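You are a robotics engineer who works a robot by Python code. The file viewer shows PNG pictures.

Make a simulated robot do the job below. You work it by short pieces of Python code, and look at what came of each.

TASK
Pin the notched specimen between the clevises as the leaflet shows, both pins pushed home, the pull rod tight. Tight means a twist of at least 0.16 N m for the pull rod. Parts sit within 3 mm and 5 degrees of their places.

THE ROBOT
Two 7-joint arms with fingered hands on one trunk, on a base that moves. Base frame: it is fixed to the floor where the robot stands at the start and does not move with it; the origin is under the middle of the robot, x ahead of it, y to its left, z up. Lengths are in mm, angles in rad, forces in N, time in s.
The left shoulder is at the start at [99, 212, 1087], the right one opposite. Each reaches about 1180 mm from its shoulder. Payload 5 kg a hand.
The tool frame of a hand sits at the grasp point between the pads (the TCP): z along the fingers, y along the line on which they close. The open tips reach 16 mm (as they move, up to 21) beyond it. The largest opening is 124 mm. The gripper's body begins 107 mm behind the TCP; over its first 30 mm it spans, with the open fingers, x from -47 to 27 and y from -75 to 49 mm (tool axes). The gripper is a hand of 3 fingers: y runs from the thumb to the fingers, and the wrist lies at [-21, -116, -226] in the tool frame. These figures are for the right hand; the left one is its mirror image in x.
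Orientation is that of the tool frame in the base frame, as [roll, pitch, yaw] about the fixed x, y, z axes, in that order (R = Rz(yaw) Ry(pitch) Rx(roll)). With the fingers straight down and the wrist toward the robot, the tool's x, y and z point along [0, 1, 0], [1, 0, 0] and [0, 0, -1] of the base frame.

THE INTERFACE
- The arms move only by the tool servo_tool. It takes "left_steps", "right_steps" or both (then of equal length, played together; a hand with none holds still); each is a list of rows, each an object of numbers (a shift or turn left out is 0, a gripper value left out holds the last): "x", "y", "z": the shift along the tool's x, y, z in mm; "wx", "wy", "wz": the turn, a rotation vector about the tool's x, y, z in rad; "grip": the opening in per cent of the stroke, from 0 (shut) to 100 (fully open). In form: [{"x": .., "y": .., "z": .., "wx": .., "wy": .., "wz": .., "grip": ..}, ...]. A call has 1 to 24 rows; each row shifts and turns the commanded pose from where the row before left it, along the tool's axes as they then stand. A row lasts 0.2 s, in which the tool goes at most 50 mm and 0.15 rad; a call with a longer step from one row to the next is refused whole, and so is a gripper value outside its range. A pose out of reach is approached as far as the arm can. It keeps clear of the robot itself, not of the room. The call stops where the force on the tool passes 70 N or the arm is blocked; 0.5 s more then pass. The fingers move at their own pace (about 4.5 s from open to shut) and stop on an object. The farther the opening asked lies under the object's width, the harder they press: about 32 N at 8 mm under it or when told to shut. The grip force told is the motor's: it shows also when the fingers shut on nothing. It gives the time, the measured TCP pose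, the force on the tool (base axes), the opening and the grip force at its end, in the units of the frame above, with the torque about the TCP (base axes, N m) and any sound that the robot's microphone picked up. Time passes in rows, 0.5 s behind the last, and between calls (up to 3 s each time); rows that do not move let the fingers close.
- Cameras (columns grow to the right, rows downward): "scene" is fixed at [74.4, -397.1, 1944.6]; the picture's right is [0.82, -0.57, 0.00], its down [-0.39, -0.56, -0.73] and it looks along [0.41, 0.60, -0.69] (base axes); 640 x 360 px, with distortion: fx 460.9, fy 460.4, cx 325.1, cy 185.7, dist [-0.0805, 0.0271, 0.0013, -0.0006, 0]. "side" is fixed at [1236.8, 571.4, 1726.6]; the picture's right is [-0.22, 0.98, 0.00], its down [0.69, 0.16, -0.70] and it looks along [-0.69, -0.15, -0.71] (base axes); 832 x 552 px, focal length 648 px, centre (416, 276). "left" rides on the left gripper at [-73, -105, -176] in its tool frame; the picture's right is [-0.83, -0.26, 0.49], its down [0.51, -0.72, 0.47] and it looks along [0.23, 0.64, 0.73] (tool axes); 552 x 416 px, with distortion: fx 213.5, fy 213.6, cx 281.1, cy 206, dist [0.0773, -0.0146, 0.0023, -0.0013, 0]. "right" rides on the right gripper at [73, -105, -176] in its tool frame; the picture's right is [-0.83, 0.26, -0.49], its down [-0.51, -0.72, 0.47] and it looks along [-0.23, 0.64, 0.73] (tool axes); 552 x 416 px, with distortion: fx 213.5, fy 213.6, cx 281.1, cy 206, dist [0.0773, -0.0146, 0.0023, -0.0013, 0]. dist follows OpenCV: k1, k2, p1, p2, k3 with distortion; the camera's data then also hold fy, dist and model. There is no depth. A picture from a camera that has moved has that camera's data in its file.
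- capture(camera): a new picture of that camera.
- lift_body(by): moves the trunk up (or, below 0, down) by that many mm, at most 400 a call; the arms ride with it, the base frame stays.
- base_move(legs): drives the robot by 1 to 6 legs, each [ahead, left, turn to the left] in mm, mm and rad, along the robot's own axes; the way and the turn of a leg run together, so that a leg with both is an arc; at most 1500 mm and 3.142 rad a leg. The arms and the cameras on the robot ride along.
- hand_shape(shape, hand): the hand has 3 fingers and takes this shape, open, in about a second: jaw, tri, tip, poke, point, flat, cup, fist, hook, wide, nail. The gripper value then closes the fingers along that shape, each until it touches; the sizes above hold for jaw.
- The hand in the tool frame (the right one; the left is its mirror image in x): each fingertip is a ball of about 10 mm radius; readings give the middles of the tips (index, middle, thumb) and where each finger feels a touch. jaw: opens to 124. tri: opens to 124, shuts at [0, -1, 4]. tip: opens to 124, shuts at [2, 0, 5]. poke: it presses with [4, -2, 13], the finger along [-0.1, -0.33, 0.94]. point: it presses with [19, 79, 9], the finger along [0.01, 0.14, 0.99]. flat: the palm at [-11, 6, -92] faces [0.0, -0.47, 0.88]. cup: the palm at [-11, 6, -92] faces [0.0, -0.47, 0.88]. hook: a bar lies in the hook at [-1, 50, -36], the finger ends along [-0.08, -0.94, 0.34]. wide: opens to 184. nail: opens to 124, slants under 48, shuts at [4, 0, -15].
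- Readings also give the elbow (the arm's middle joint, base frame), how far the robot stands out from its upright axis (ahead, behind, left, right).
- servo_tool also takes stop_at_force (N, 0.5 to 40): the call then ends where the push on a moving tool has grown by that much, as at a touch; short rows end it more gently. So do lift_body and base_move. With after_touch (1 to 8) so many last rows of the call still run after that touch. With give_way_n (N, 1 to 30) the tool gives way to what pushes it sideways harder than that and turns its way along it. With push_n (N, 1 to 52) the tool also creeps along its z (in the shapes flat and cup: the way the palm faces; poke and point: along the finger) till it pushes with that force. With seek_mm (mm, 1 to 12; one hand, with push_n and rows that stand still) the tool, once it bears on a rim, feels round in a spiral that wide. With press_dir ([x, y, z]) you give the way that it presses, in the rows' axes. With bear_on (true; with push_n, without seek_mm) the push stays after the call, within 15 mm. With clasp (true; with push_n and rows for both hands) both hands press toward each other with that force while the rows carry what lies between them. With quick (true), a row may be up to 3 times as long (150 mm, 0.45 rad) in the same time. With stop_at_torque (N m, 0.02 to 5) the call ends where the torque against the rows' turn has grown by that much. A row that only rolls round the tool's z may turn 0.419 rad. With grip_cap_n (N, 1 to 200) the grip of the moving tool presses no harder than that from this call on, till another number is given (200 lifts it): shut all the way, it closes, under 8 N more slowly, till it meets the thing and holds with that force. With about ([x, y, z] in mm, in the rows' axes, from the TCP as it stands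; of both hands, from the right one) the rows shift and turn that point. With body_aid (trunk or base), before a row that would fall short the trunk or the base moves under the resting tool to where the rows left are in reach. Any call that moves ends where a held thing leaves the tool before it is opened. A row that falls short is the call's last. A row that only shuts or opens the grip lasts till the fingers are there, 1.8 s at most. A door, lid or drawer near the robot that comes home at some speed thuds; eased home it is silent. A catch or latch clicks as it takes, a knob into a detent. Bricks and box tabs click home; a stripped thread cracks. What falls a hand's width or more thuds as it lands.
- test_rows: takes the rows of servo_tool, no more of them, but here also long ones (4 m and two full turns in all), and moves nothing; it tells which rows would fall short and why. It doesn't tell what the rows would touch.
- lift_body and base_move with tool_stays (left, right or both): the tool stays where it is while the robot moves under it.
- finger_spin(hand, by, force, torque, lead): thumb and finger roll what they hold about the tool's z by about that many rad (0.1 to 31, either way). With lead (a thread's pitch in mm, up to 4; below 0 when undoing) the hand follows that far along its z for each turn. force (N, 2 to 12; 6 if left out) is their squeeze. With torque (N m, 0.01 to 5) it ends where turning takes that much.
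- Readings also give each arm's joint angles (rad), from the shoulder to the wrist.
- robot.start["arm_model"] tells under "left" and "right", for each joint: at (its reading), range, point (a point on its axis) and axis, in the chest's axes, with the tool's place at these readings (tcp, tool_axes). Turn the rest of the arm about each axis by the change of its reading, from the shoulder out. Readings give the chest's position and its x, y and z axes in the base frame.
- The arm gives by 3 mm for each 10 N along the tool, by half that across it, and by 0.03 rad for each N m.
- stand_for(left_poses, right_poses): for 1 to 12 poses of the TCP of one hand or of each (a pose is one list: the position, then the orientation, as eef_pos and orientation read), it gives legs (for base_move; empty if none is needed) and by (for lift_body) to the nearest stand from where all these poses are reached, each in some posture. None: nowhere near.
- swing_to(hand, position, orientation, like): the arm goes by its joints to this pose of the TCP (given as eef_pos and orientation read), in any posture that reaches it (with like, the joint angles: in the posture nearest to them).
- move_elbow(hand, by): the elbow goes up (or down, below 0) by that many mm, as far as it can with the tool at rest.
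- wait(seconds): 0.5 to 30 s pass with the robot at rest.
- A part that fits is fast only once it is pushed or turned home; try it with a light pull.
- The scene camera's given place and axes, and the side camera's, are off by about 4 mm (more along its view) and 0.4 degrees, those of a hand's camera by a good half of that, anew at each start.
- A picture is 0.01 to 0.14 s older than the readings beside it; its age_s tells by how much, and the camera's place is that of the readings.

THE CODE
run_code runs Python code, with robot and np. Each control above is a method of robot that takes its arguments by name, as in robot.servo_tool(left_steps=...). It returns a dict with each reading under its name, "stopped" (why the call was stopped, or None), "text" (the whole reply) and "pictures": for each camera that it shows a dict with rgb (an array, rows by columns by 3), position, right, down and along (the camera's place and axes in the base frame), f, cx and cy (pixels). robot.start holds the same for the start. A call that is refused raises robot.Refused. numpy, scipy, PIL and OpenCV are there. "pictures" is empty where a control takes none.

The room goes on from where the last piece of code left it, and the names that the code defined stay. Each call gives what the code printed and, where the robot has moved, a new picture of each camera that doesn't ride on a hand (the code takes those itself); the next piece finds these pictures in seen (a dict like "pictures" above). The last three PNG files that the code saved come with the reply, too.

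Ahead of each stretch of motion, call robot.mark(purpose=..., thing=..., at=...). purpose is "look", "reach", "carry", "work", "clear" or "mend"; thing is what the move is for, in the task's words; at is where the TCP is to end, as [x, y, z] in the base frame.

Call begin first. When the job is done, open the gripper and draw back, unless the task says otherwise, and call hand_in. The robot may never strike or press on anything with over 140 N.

Request:
begin()

```text
The code runs in /workdir/runs/start0.
clock: 0.0
left_eef_pos: [517.9, 644.7, 1194.8]
left_orientation: [-3.141, 0.0, 1.571]
left_wrist_force: [-0.3, 0.1, -0.5]
left_torque: [-0.03, 0.0, 0.02]
left_opening: 123.6
left_finger_force: 0.0
left_shape: jaw
left_fingertips: [[-8.3, 69.8, 3.7], [16.3, 71.3, 5.1], [0.2, -72.4, 1.8]]
left_joint angles: [0.71, 1.491, 0.81, 1.766, 1.55, -1.82, 0.141]
left_elbow: [126.1, 690.4, 1077.4]
right_eef_pos: [754.0, 27.1, 1126.3]
right_orientation: [3.142, -0.001, 1.571]
right_wrist_force: [-0.4, -0.2, 0.1]
right_torque: [-0.01, 0.01, 0.01]
right_opening: 124.0
right_finger_force: 0.1
right_shape: jaw
right_fingertips: [[9.2, 70.4, 4.5], [-16.0, 72.2, 5.4], [-0.1, -71.7, 2.0]]
right_joint angles: [2.147, 0.325, -0.902, 1.768, 0.934, -2.011, 1.066]
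right_elbow: [560.7, -337.7, 1084.7]
trunk travel left (down, up): [-275.0, 288.0]
robot x, y, heading: [2.8, 2.0, 0.002]
stands out: [850.0, 297.0, 776.0, 424.0]
chest position: [83.8, 0.1, 1098.1]
chest axes: [[0.8075, 0.0, -0.5899], [0.0, 1.0, 0.0], [0.5899, 0.0, 0.8075]]
at 0 s; pictures: scene, side
```

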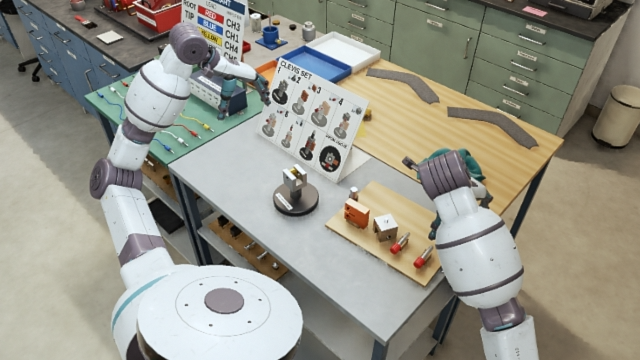

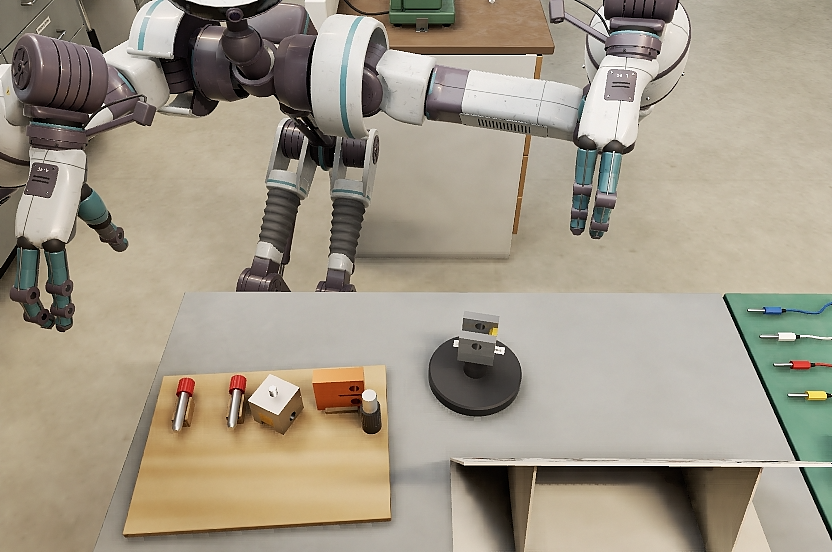

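```python
from PIL import Image
import cv2
print(robot.start.keys())
P={}
for c in ['scene','side','left','right']:
    r=robot.capture(camera=c)
    P[c]=r['pictures'][c]
    print(c,{k:v for k,v in P[c].items() if k!='rgb'})
def crop(img,box,s,name):
    im=Image.fromarray(img).crop(box)
    im=im.resize((int(im.width*s),int(im.height*s)),Image.BICUBIC); im.save(name)
crop(P['scene']['rgb'],(245,50,385,190),7,'a.png')
crop(P['left']['rgb'],(0,0,552,416),2,'b.png')
crop(P['right']['rgb'],(0,0,552,416),2,'c.png')
print(robot.start['arm_model'])
```

```text
dict_keys(['stopped', 'text', 'clock', 'left_eef_pos', 'left_orientation', 'left_wrist_force', 'left_torque', 'left_opening', 'left_finger_force', 'left_shape', 'left_fingertips', 'left_joint angles', 'left_elbow', 'right_eef_pos', 'right_orientation', 'right_wrist_force', 'right_torque', 'right_opening', 'right_finger_force', 'right_shape', 'right_fingertips', 'right_joint angles', 'right_elbow', 'trunk travel left (down, up)', 'robot x, y, heading', 'stands out', 'chest position', 'chest axes', 'pictures', 'arm_model'])
scene {'position': array([  74.4, -397.1, 1944.6]), 'right': array([ 0.8229, -0.5682,  0.    ]), 'down': array([-0.3895, -0.5641, -0.7281]), 'along': array([ 0.4137,  0.5991, -0.6855]), 'f': 460.9, 'cx': 325.1, 'cy': 185.7, 'fy': 460.4, 'dist': array([-0.0805,  0.0271,  0.0013, -0.0006,  0.    ]), 'model': 'radial', 'age_s': 0.094}
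side {'position': array([1236.8,  571.4, 1726.6]), 'right': array([-0.2195,  0.9756,  0.    ]), 'down': array([ 0.6938,  0.1561, -0.703 ]), 'along': array([-0.6859, -0.1543, -0.7112]), 'f': 647.8, 'cx': 416.0, 'cy': 276.0, 'age_s': 0.106}
left {'position': array([ 412.3,  571.9, 1370.6]), 'right': array([-0.2614, -0.8302, -0.4925]), 'down': array([-0.722 ,  0.5067, -0.471 ]), 'along': array([ 0.6406,  0.2325, -0.7318]), 'f': 213.5, 'cx': 281.1, 'cy': 206.0, 'fy': 213.6, 'dist': array([ 0.0773, -0.0146,  0.0023, -0.0013,  0.    ]), 'model': 'radial', 'age_s': 0.089}
right {'position': array([ 649.3,   99.9, 1303.1]), 'right': array([ 0.2607, -0.8303,  0.4926]), 'down': array([-0.7227, -0.5061, -0.4708]), 'along': array([ 0.6402, -0.2333, -0.732 ]), 'f': 213.5, 'cx': 281.1, 'cy': 206.0, 'fy': 213.6, 'dist': array([ 0.0773, -0.0146,  0.0023, -0.0013,  0.    ]), 'model': 'radial', 'age_s': 0.118}
{'left': {'at': [0.71017, 1.49034, 0.80896, 1.76645, 1.54985, -1.8202, 0.14155], 'range': [[-1.15192, 2.96706], [-0.40143, 2.56563], [-2.56563, 2.56563], [0.03491, 2.51327], [-2.86234, 2.86234], [-2.00713, 2.00713], [-3.00197, 3.00197]], 'point': [[20.0, 127.9, 0.0], [20.0, 211.7, 0.0], [27.5, 354.8, -8.8], [47.0, 690.7, 6.6], [55.1, 706.9, 151.3], [67.7, 665.8, 448.5], [120.4, 665.8, 432.6]], 'axis': [[0.0, -1.0, 0.0], [0.7583, 0.0, 0.6519], [-0.0524, -0.9968, 0.061], [0.9972, -0.0555, -0.0499], [-0.042, 0.1367, -0.9897], [-0.0409, -0.99, -0.135], [-0.9571, 0.0, 0.2899]], 'slides': [False, False, False, False, False, False, False], 'tcp': [294.2, 644.5, 334.7], 'tool_axes': [[0.0, 1.0, -0.0001], [0.8075, 0.0001, 0.5899], [0.5899, 0.0, -0.8075]]}, 'right': {'at': [2.14658, 0.32481, -0.90303, 1.76749, 0.93375, -2.0101, 1.06605], 'range': [[-1.15192, 2.96706], [-0.40143, 2.56563], [-2.56563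, 2.56563], [0.03491, 2.51327], [-2.86234, 2.86234], [-2.00713, 2.00713], [-3.00197, 3.00197]], 'point': [[20.0, -128.0, 0.0], [20.0, -211.7, 0.0], [134.1, -257.5, 74.1], [395.7, -337.6, 270.5], [383.2, -231.7, 369.9], [299.2, 6.2, 532.7], [351.8, 6.2, 516.7]], 'axis': [[0.0, -1.0, 0.0], [0.5446, 0.0, -0.8387], [0.7949, -0.319, 0.5161], [-0.5933, -0.5869, 0.551], [-0.28, 0.7922, 0.5423], [0.2537, -0.4837, 0.8376], [0.957, -0.0001, -0.2899]], 'slides': [False, False, False, False, False, False, False], 'tcp': [525.7, 27.5, 418.9], 'tool_axes': [[0.0001, 1.0, 0.0001], [0.8075, -0.0002, 0.5898], [0.5898, 0.0, -0.8075]]}}
at 0 s; pictures: a.png, b.png, c.png
```

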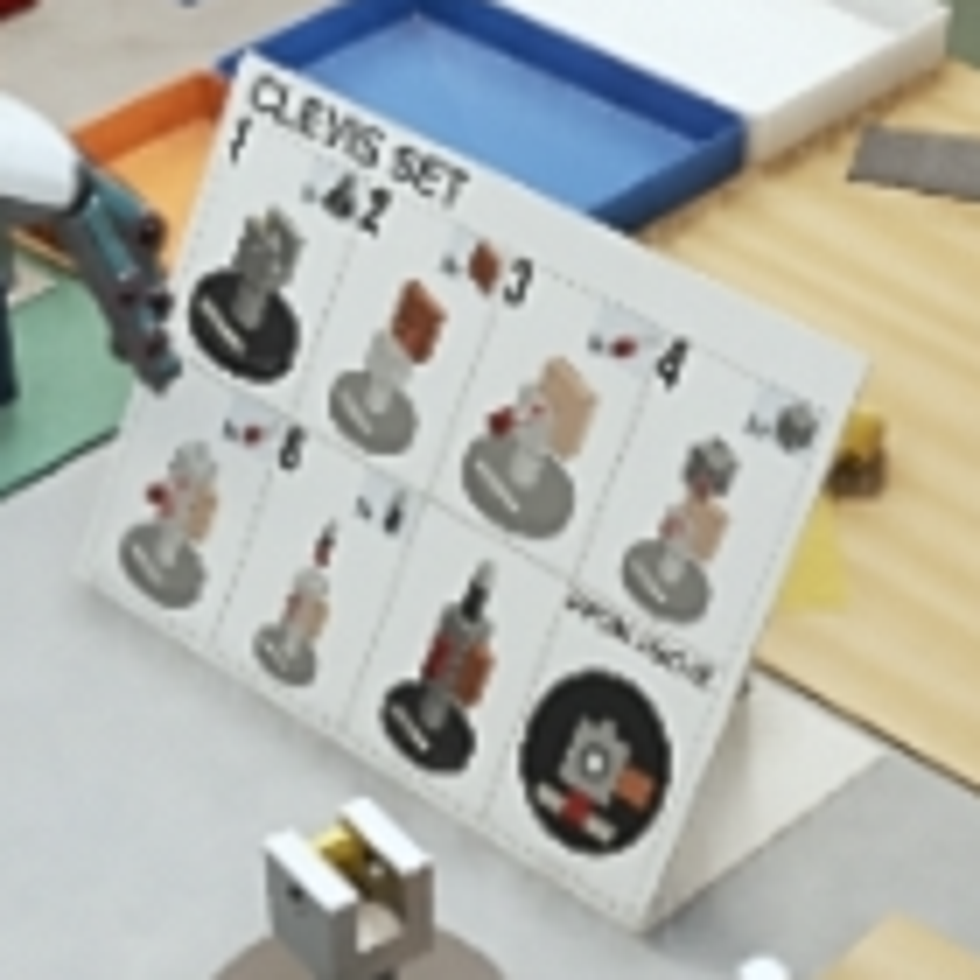

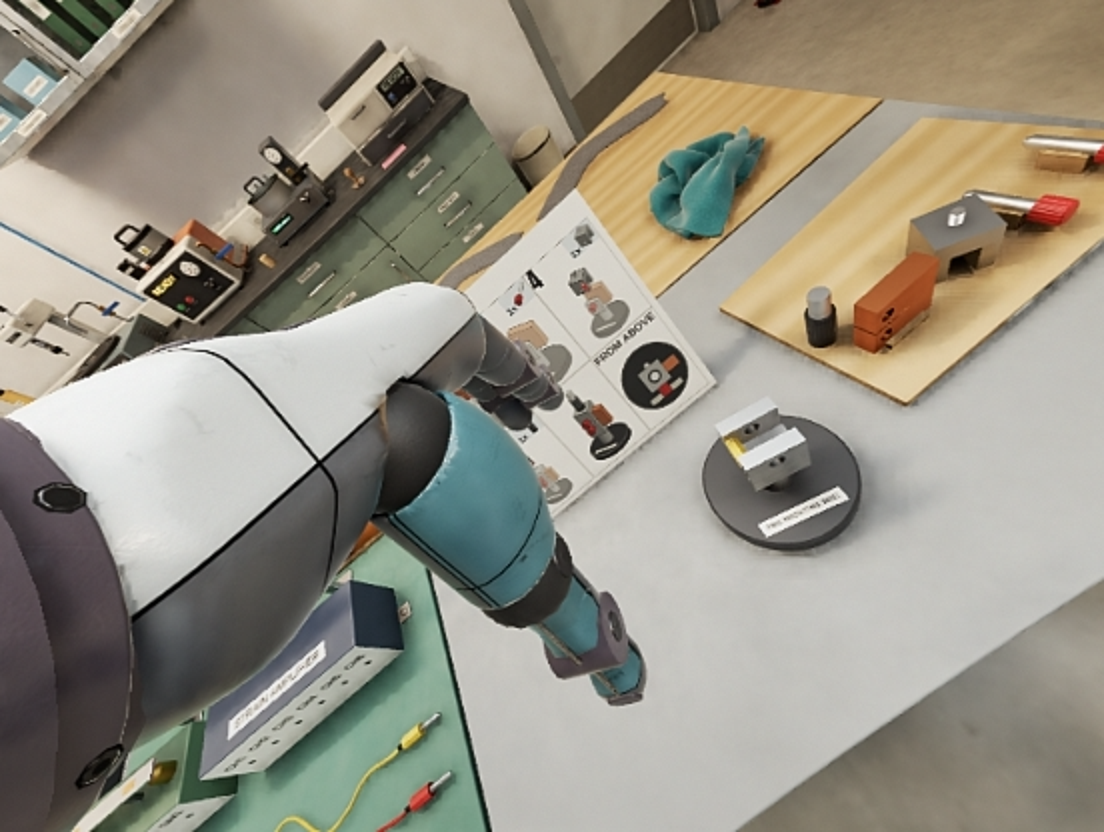

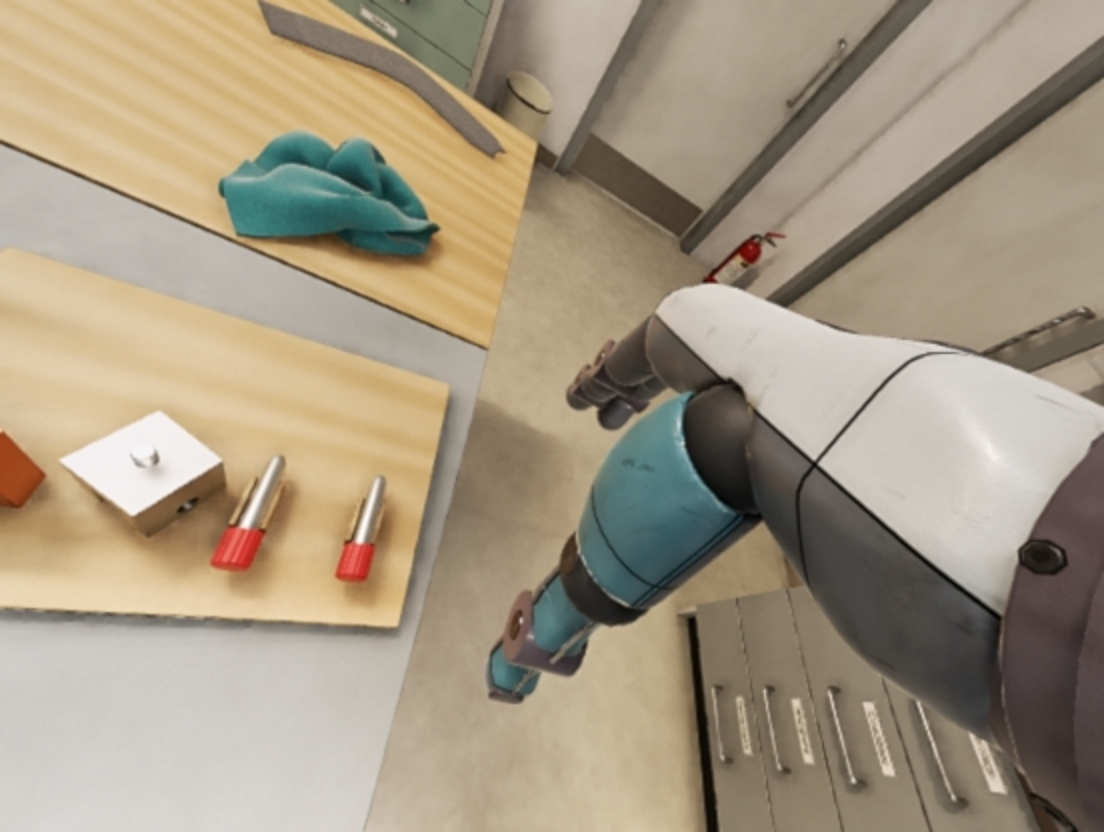

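```python
def avg(c,n=8):
    ims=[]
    for i in range(n):
        p=robot.capture(camera=c)['pictures'][c]; ims.append(p['rgb'].astype(float))
    p=dict(p); print(c,np.std(np.array(ims),axis=0).mean()); p['rgb']=np.clip(np.mean(ims,0),0,255).astype(np.uint8); return p
for c in P: P[c]=avg(c)
P0=dict(P)
crop(P['side']['rgb'],(160,350,400,450),6,'a.png')
crop(P['side']['rgb'],(415,295,535,425),8,'b.png')
crop(P['left']['rgb'],(230,90,552,290),4.5,'c.png')
```

```text
scene 0.6908332421982337
side 0.6858504161983568
left 6.504169065658761
right 9.30347452658507
at 0 s; pictures: a.png, b.png, c.png
```

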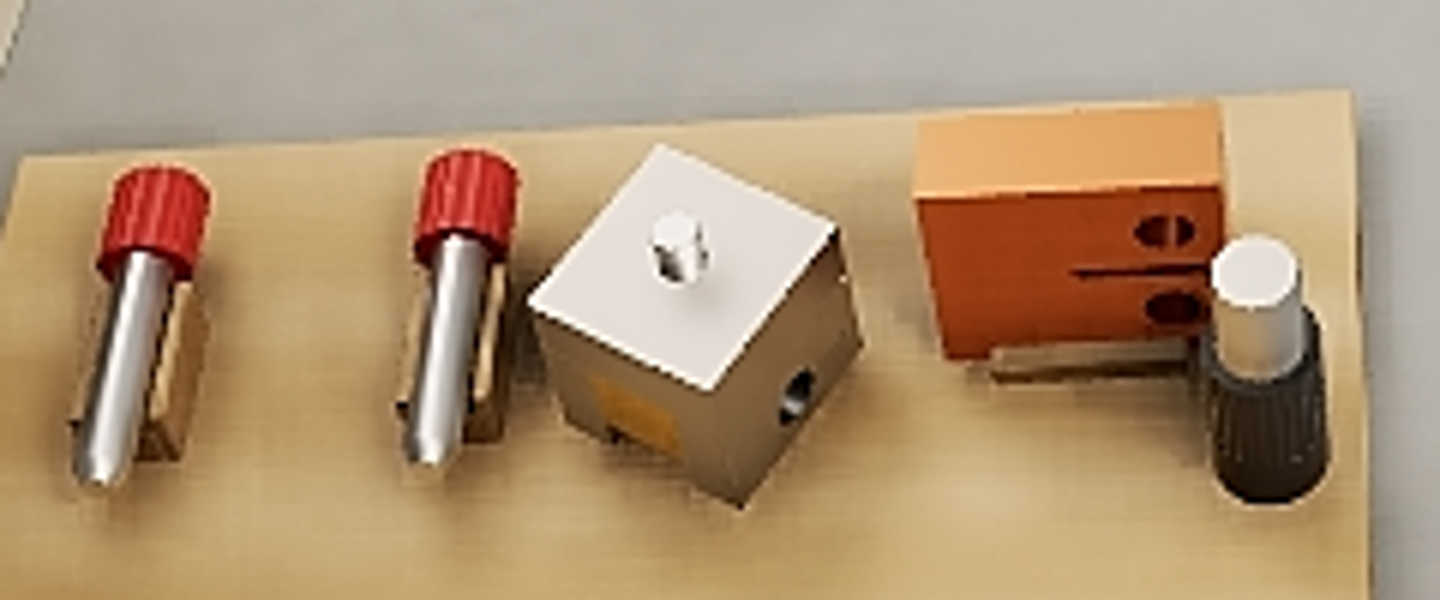

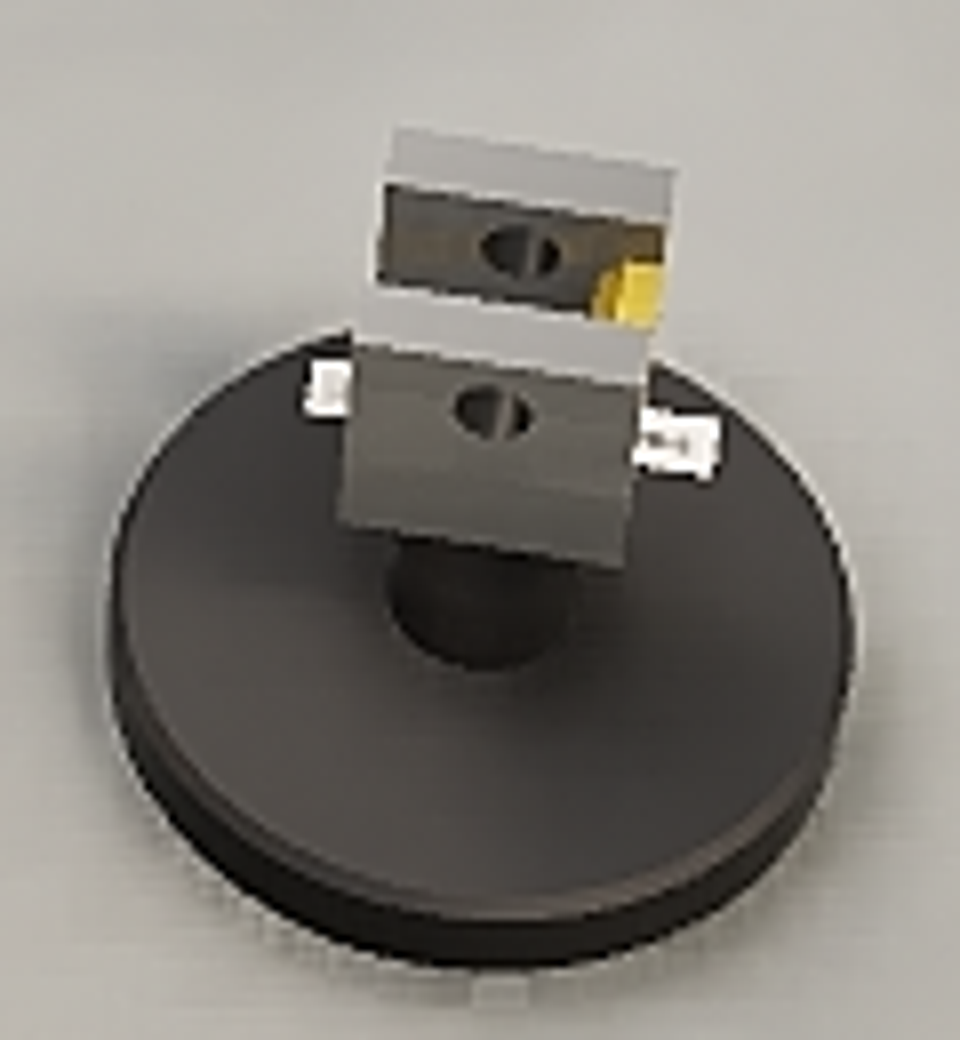

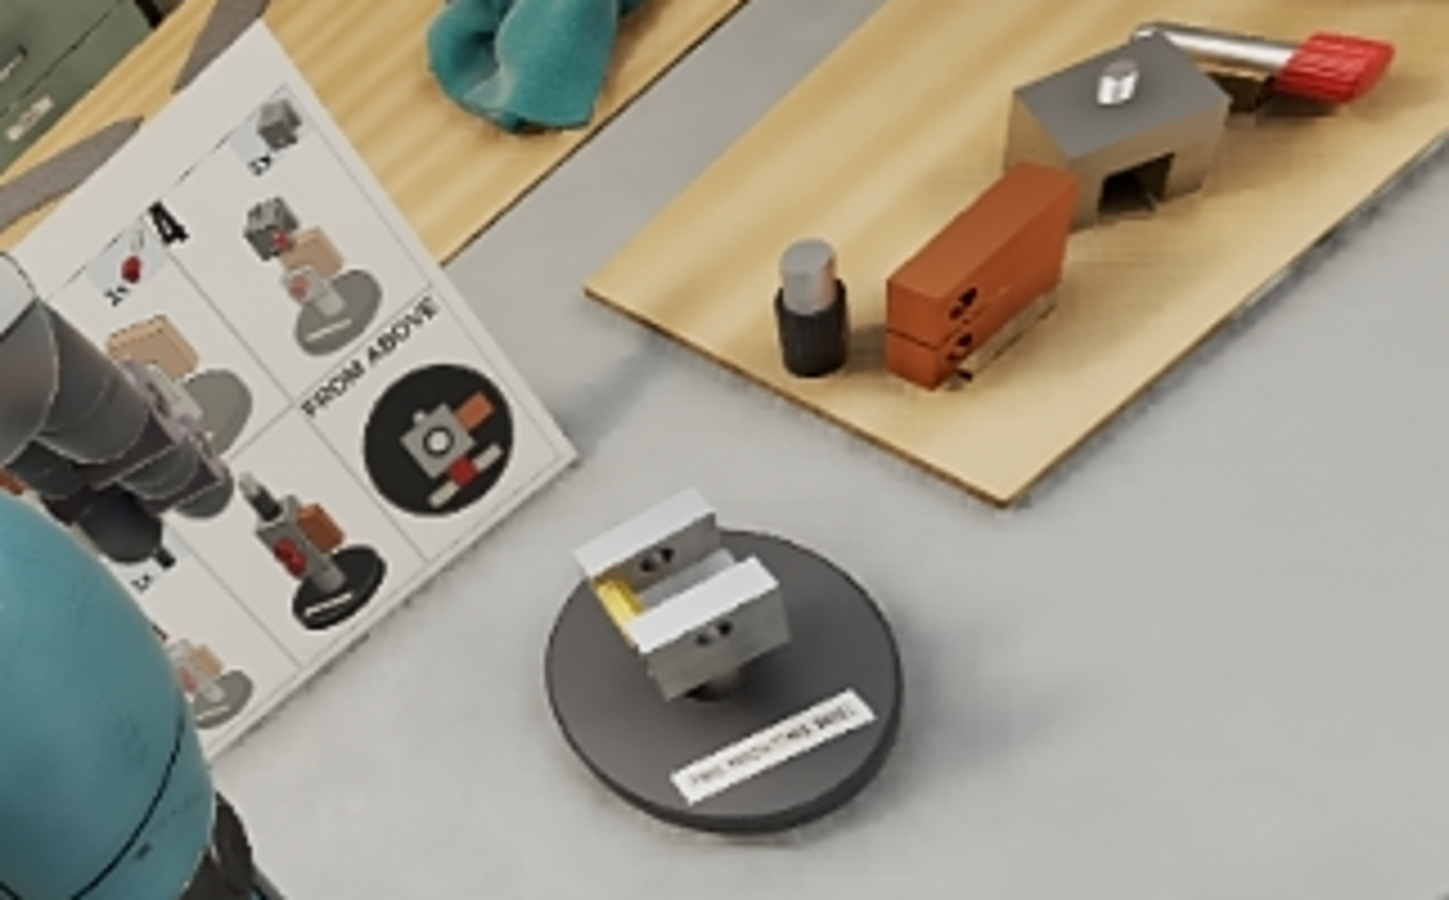

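```python
crop(P['scene']['rgb'],(265,155,455,295),7,'a.png')
crop(P['right']['rgb'],(0,190,210,310),6.5,'b.png')
crop(P['left']['rgb'],(340,190,440,280),12,'c.png')
```

```text
at 0 s; pictures: a.png, b.png, c.png
```

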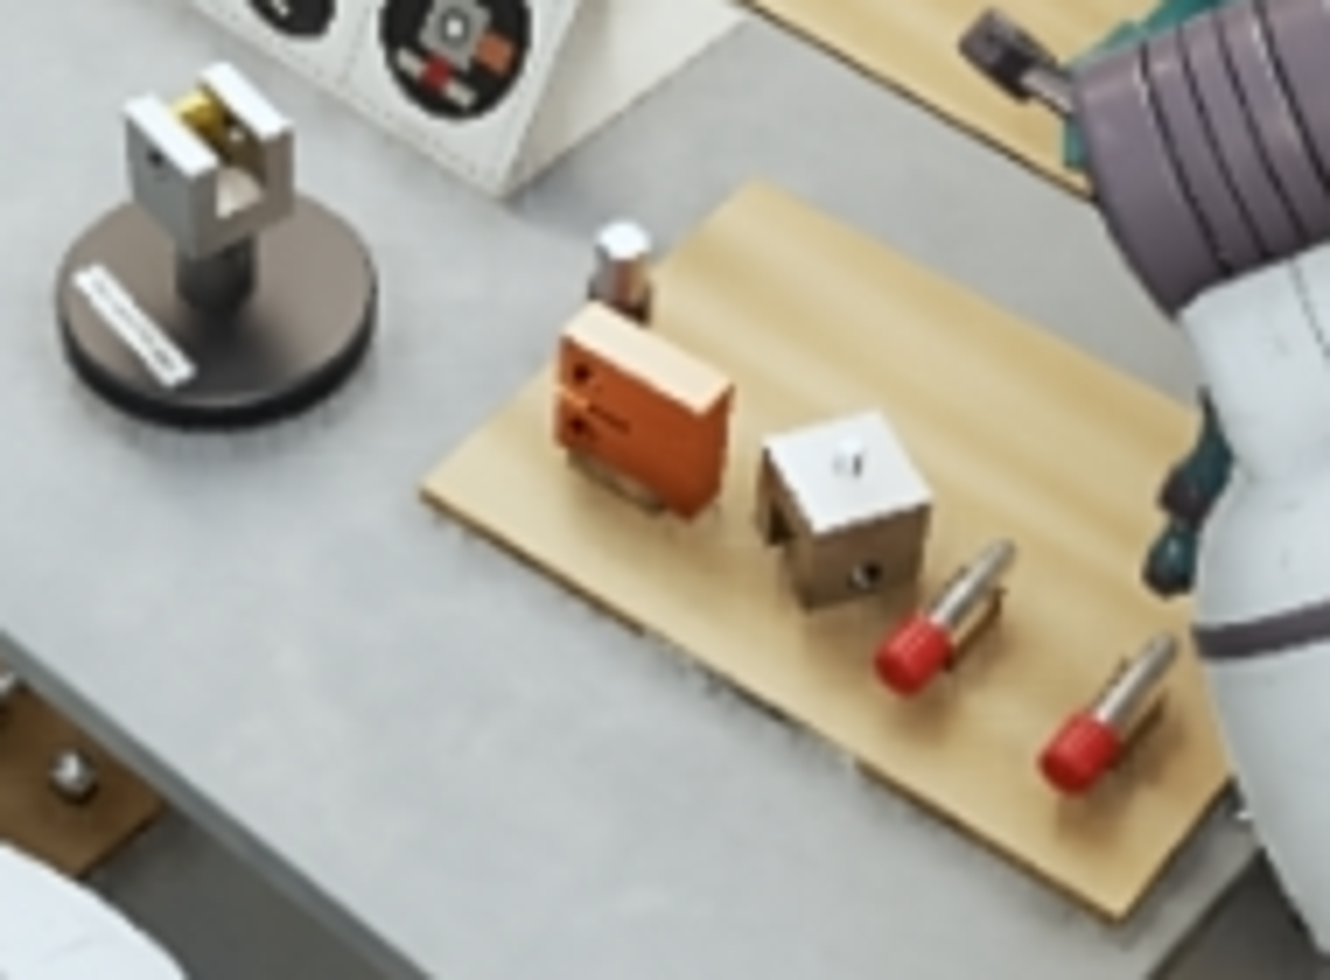

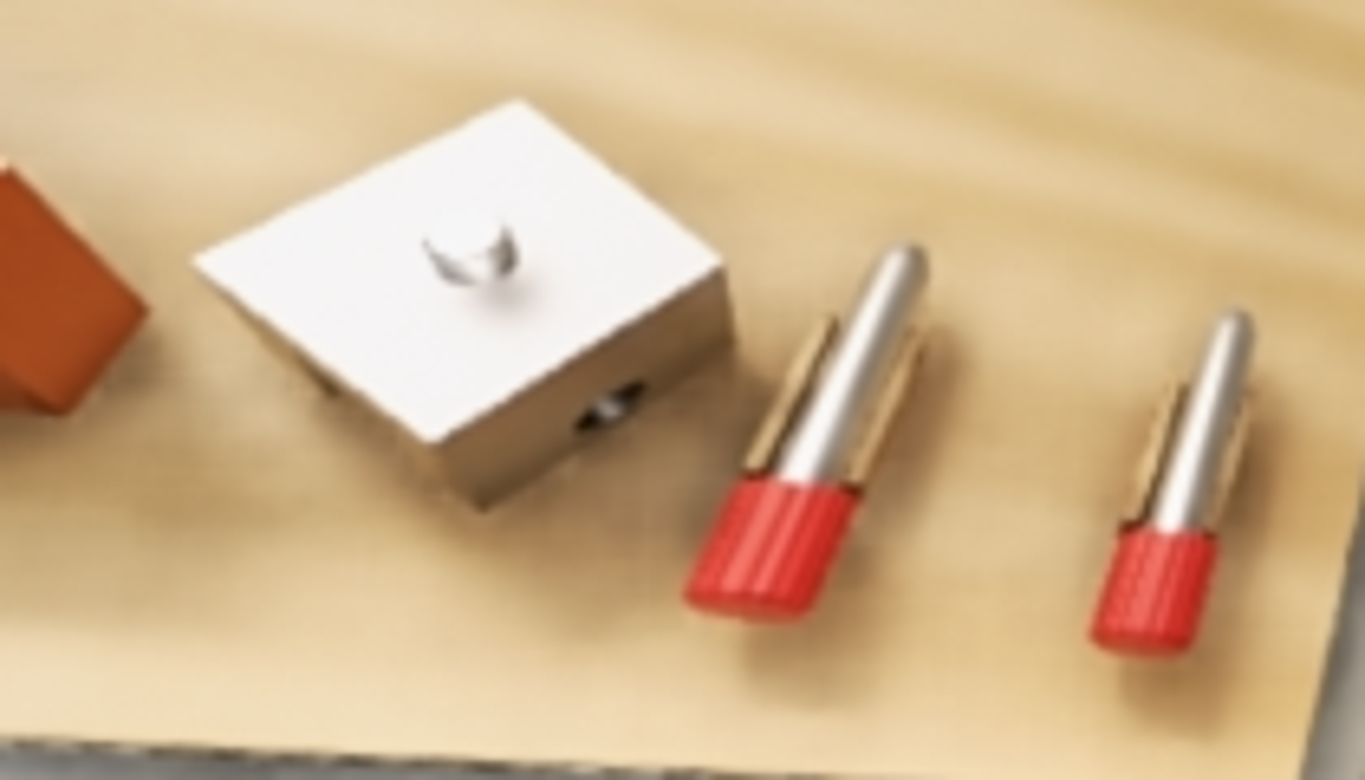

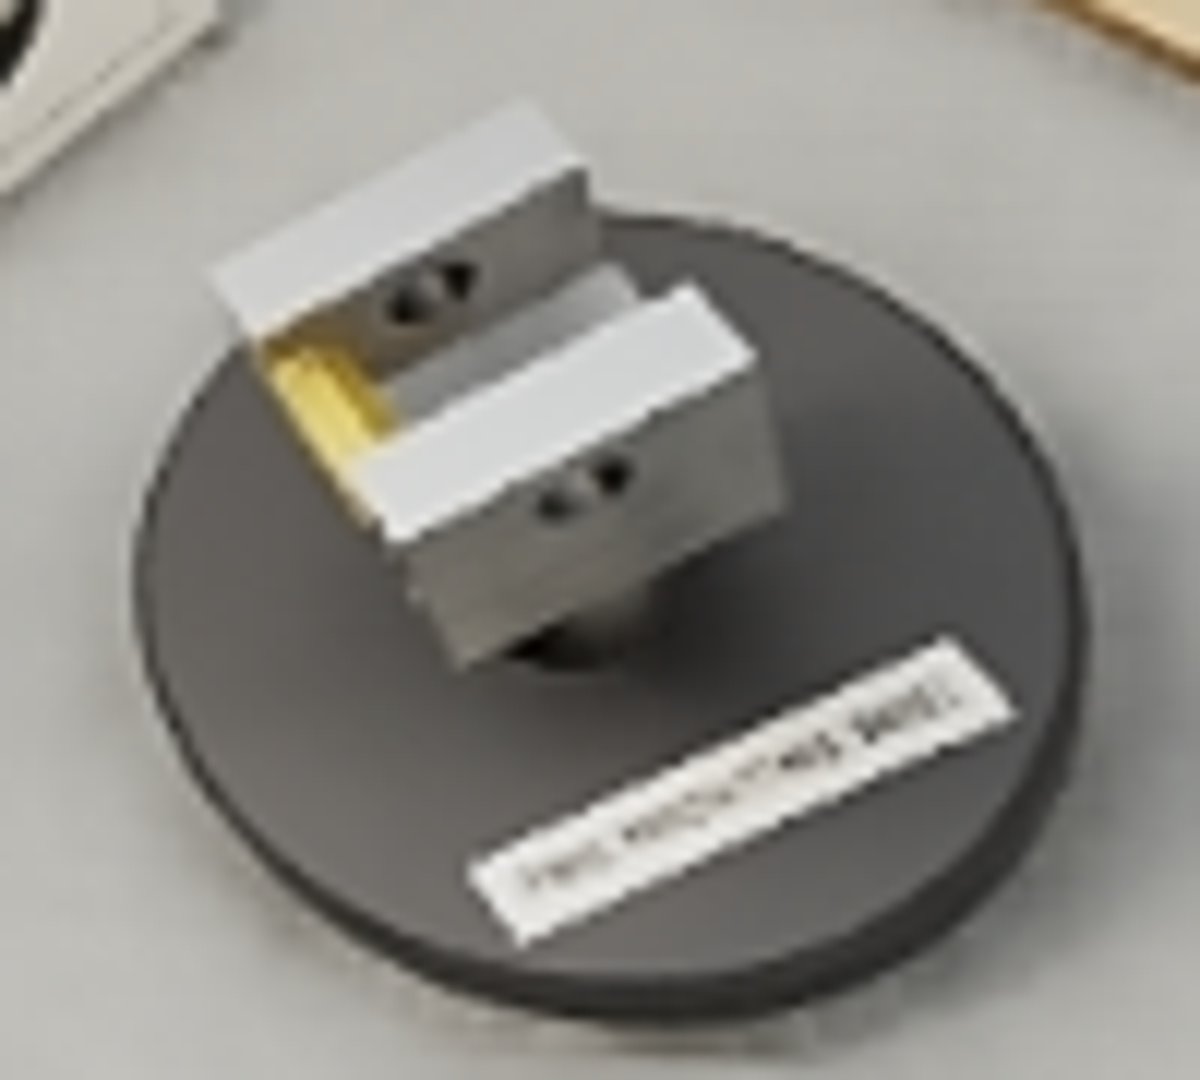

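```python
from scipy.spatial.transform import Rotation as Rot
from scipy.optimize import least_squares
np.set_printoptions(precision=2,suppress=True,linewidth=160)
def KD(p):
    K=np.array([[p['f'],0,p['cx']],[0,p.get('fy',p['f']),p['cy']],[0,0,1.]]); D=np.array(p.get('dist',np.zeros(5)),float); return K,D
def RC(p): return np.array([p['right'],p['down'],p['along']],float)
def proj(p,X):
    X=np.atleast_2d(np.array(X,float)); K,D=KD(p); Xc=(X-p['position'])@RC(p).T
    return cv2.projectPoints(Xc,np.zeros(3),np.zeros(3),K,D)[0][:,0]
def ray(p,uv):
    K,D=KD(p); n=cv2.undistortPointsIter(np.array([[uv]],float),K,D,None,None,(3,50,1e-9))[0,0]
    d=RC(p).T@np.array([n[0],n[1],1]); return np.array(p['position'],float),d/np.linalg.norm(d)
def onz(p,uv,z):
    o,d=ray(p,uv); return o+d*(z-o[2])/d[2]
def tri(obs):
    A=np.zeros((3,3));b=np.zeros(3);rs=[ray(p,uv) for p,uv in obs]
    for o,d in rs:
        M=np.eye(3)-np.outer(d,d);A+=M;b+=M@o
    X=np.linalg.solve(A,b)
    return X,np.array([np.linalg.norm(np.cross(X-o,d)) for o,d in rs])
def U(b,s): return lambda x,y:(b[0]+x/s,b[1]+y/s)
s1=U((160,350),6); s2=U((415,295),8); sc=U((265,155),7); r1=U((0,190),6.5); l1=U((230,90),4.5); l2=U((340,190),12)
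OBS={
'uA':dict(side=s1(660,143),scene=sc(816,533),right=r1(432,445),left=l1(1230,102)),
'uB':dict(side=s1(838,228),scene=sc(762,441),right=r1(192,263),left=l1(1070,160)),
'uC':dict(side=s1(710,391),scene=sc(877,412),right=r1(520,97),left=l1(1013,92)),
'uD':dict(side=s1(528,303),scene=sc(933,499),right=r1(724,263),left=l1(1160,35)),
'uAb':dict(scene=sc(808,610),right=r1(482,513),left=l1(1205,185)),
'l1':dict(side=s2(397,127),left=l2(757,355),scene=sc(190,180)),
'l2':dict(side=s2(680,170),left=l2(392,545),scene=sc(125,105)),
'l3':dict(side=s2(385,181),left=l2(692,283),scene=sc(217,165)),
'l4':dict(side=s2(668,226),left=l2(342,470),scene=sc(153,93)),
'l5':dict(side=s2(367,283),left=l2(588,163),scene=sc(267,138)),
'l6':dict(side=s2(655,330),left=l2(252,342),scene=sc(198,73)),
'l7':dict(side=s2(353,343),left=l2(528,97),scene=sc(293,125)),
'l8':dict(side=s2(645,387),left=l2(208,272),scene=sc(225,62)),
'lhole':dict(left=l2(585,488),scene=sc(155,158)),
'sp1':dict(side=s1(920,122),scene=sc(703,415),left=l1(1079,178)),
'sp2':dict(side=s1(1218,100),scene=sc(560,332),left=l1(940,298)),
'sp3':dict(side=s1(1224,183),scene=sc(592,303),left=l1(888,277)),
'sp4':dict(side=s1(915,198),scene=sc(735,382),left=l1(1022,162)),
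'rodtop':dict(side=s1(1255,271),scene=sc(623,240),left=l1(808,258)),
'stud':dict(side=s1(678,230),scene=sc(850,450),left=l1(1122,68),right=r1(463,232)),
'b1':dict(side=s1(1352,90),scene=sc(420,487),left=l1(1005,500)),
'b2':dict(side=(390.5,518.5),scene=sc(757,175),left=l1(585,288)),
'p1tip':dict(side=s1(425,458),scene=sc(1008,545),right=r1(912,248)),
'p2tip':dict(side=s1(98,478),scene=sc(1167,642),right=r1(1238,313)),
}
for k,o in OBS.items():
    X,e=tri([(P0[c],uv) for c,uv in o.items()]); print(k,X,e)
```

```text
uA [713.19 229.47 927.58] [3.58 8.06 4.71 4.02]
uB [727.22 281.64 927.87] [4.   8.87 4.72 4.46]
uC [779.07 267.72 928.  ] [3.3  7.9  4.59 4.91]
uD [765.01 215.74 927.56] [3.53 8.15 4.76 5.14]
uAb [711.   228.9  881.68] [6.   6.5  3.71]
l1 [578.55 501.68 992.92] [5.44 3.74 6.31]
l2 [578.13 556.19 994.64] [6.31 4.81 7.66]
l3 [592.59 502.11 993.43] [5.74 4.02 6.68]
l4 [592.24 555.98 994.45] [6.36 5.06 7.81]
l5 [618.13 502.91 994.06] [5.86 5.39 7.25]
l6 [617.08 556.8  993.83] [6.29 4.83 7.93]
l7 [632.51 503.29 994.03] [6.14 5.2  7.55]
l8 [631.16 556.55 993.99] [5.96 4.79 7.69]
lhole [570.25 527.4  996.06] [1.46 1.46]
sp1 [703.67 298.44 946.65] [5.3  5.63 4.5 ]
sp2 [682.14 369.51 949.26] [6.   6.52 4.32]
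sp3 [705.02 376.51 948.54] [5.87 6.57 4.98]
sp4 [725.93 304.92 947.37] [5.35 5.93 4.99]
rodtop [733.35 393.45 956.14] [5.8  7.02 5.47]
stud [746.01 248.57 942.37] [3.42 7.47 4.31 4.31]
b1 [619.06 384.53 875.98] [5.99 6.26 4.22]
b2 [866.64 455.89 875.9 ] [5.52 8.48 7.89]
p1tip [796.96 196.63 899.39] [2.58 7.53 5.68]
p2tip [818.46 120.63 897.83] [2.83 7.47 5.46]
at 0 s; pictures: none, as the robot has not moved
```

```python
def adj(p,d):
    q=dict(p); R=RC(p); q['position']=np.array(p['position'])+R.T@d[:3]
    R2=(R.T@Rot.from_rotvec(d[3:6]).as_matrix()).T
    q['right'],q['down'],q['along']=R2; return q
CN=['scene','side','left','right']
SIG={'scene':np.array([3,3,6]+[np.radians(.3)]*3),'side':np.array([3,3,6]+[np.radians(.3)]*3),'left':np.array([1.7,1.7,3]+[np.radians(.2)]*3),'right':np.array([1.7,1.7,3]+[np.radians(.2)]*3)}
keys=[k for k in OBS if k not in('p1tip','p2tip')]
def res(x):
    r=[x[:24]]; cams={c:adj(P0[c],x[6*i:6*i+6]*SIG[c]) for i,c in enumerate(CN)}
    X=dict(zip(keys,x[24:].reshape(-1,3)))
    for k in keys:
        for c,uv in OBS[k].items(): r.append((proj(cams[c],X[k])[0]-uv)/0.4)
    for g in (['uA','uB','uC','uD'],['l%d'%i for i in range(1,9)],['sp1','sp2','sp3','sp4'],['b1','b2']):
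        z=np.array([X[k][2] for k in g]); r.append((z-z.mean())/0.1)
    return np.concatenate(r)
x0=np.r_[np.zeros(24),np.concatenate([tri([(P0[c],uv) for c,uv in OBS[k].items()])[0] for k in keys])]
s=least_squares(res,x0,loss='soft_l1')
DC={c:s.x[6*i:6*i+6]*SIG[c] for i,c in enumerate(CN)}
print(s.x[:24].reshape(4,6),s.cost)
C0={c:adj(P0[c],DC[c]) for c in CN}
for k,o in OBS.items():
    X,e=tri([(C0[c],uv) for c,uv in o.items()]); print(k,X,e)
def Rof(o): return Rot.from_euler('xyz',o).as_matrix()
st=robot.start
def overlay(p,box,s,name,pts=[],lines=[],circ=[]):
    im=np.array(Image.fromarray(p['rgb']).crop(box).resize((int((box[2]-box[0])*s),int((box[3]-box[1])*s)),Image.BICUBIC))
    T=lambda X:((proj(p,X)-box[:2])*s)
    for X in pts:
        u=T(X)[0]; cv2.circle(im,(int(u[0]),int(u[1])),3,(0,255,0),-1)
    for X,r in circ:
        u=T(X)[0]; u2=T(np.array(X)+r*p['right'])[0]; cv2.circle(im,(int(u[0]),int(u[1])),int(np.linalg.norm(u2-u)),(255,0,0),1,cv2.LINE_AA)
    for L in lines:
        cv2.polylines(im,[np.round(T(L)*16).astype(np.int32)],False,(0,255,0),1,cv2.LINE_AA,4)
    Image.fromarray(im).save(name)
def tips(st,h): return np.array(st[h+'_eef_pos'])+np.array(st[h+'_fingertips'])@Rof(st[h+'_orientation']).T
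overlay(C0['side'],(0,170,150,345),6,'a.png',circ=[(t,10) for t in tips(st,'right')])
overlay(C0['side'],(545,130,645,250),8,'b.png',circ=[(t,10) for t in tips(st,'left')])
overlay(C0['left'],(200,130,360,370),5,'c.png',circ=[(t,10) for t in tips(st,'left')])
```

```text
[[ 0.45 -0.02 -0.04 -1.53  0.85 -0.9 ]
 [-0.19 -0.3  -0.31  0.1  -0.06  0.51]
 [-0.42 -0.31 -0.05  0.5  -0.62 -0.41]
 [-0.51  0.64  0.16 -0.51 -0.18 -0.2 ]] 19.804955172020534
uA [713.91 225.51 924.77] [0.48 0.15 0.14 0.53]
uB [727.97 277.82 924.96] [0.49 0.7  0.41 0.47]
uC [779.96 263.92 925.08] [0.14 0.6  0.74 0.21]
uD [765.89 211.78 924.7 ] [0.46 0.63 0.2  0.89]
uAb [714.22 224.81 874.77] [0.4  0.26 0.17]
l1 [579.84 497.98 987.12] [0.86 1.02 1.08]
l2 [579.44 553.   988.56] [0.26 0.58 0.5 ]
l3 [593.96 498.42 987.71] [0.44 0.61 0.64]
l4 [593.63 552.78 988.46] [0.45 0.92 0.78]
l5 [619.63 499.23 988.48] [0.43 0.75 0.74]
l6 [618.59 553.58 988.  ] [0.35 0.14 0.24]
l7 [634.08 499.61 988.53] [0.16 0.46 0.44]
l8 [632.73 553.32 988.26] [0.06 0.29 0.27]
lhole [578.38 525.89 978.08] [0.06 0.06]
sp1 [705.36 293.15 942.24] [0.37 0.38 0.24]
sp2 [683.83 364.68 944.34] [0.24 0.64 0.55]
sp3 [706.82 371.75 943.66] [0.9  1.06 1.41]
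sp4 [727.72 299.7  943.  ] [0.25 0.34 0.15]
rodtop [735.25 388.86 951.34] [0.24 0.4  0.4 ]
stud [746.78 244.72 939.63] [0.6  1.06 0.95 0.48]
b1 [620.53 379.56 869.96] [0.33 0.47 0.52]
b2 [869.25 451.53 870.34] [0.23 1.79 1.86]
p1tip [796.28 191.46 895.62] [0.08 0.65 0.65]
p2tip [818.01 115.22 893.87] [0.48 1.63 1.52]
at 0 s; pictures: a.png, b.png, c.png
```

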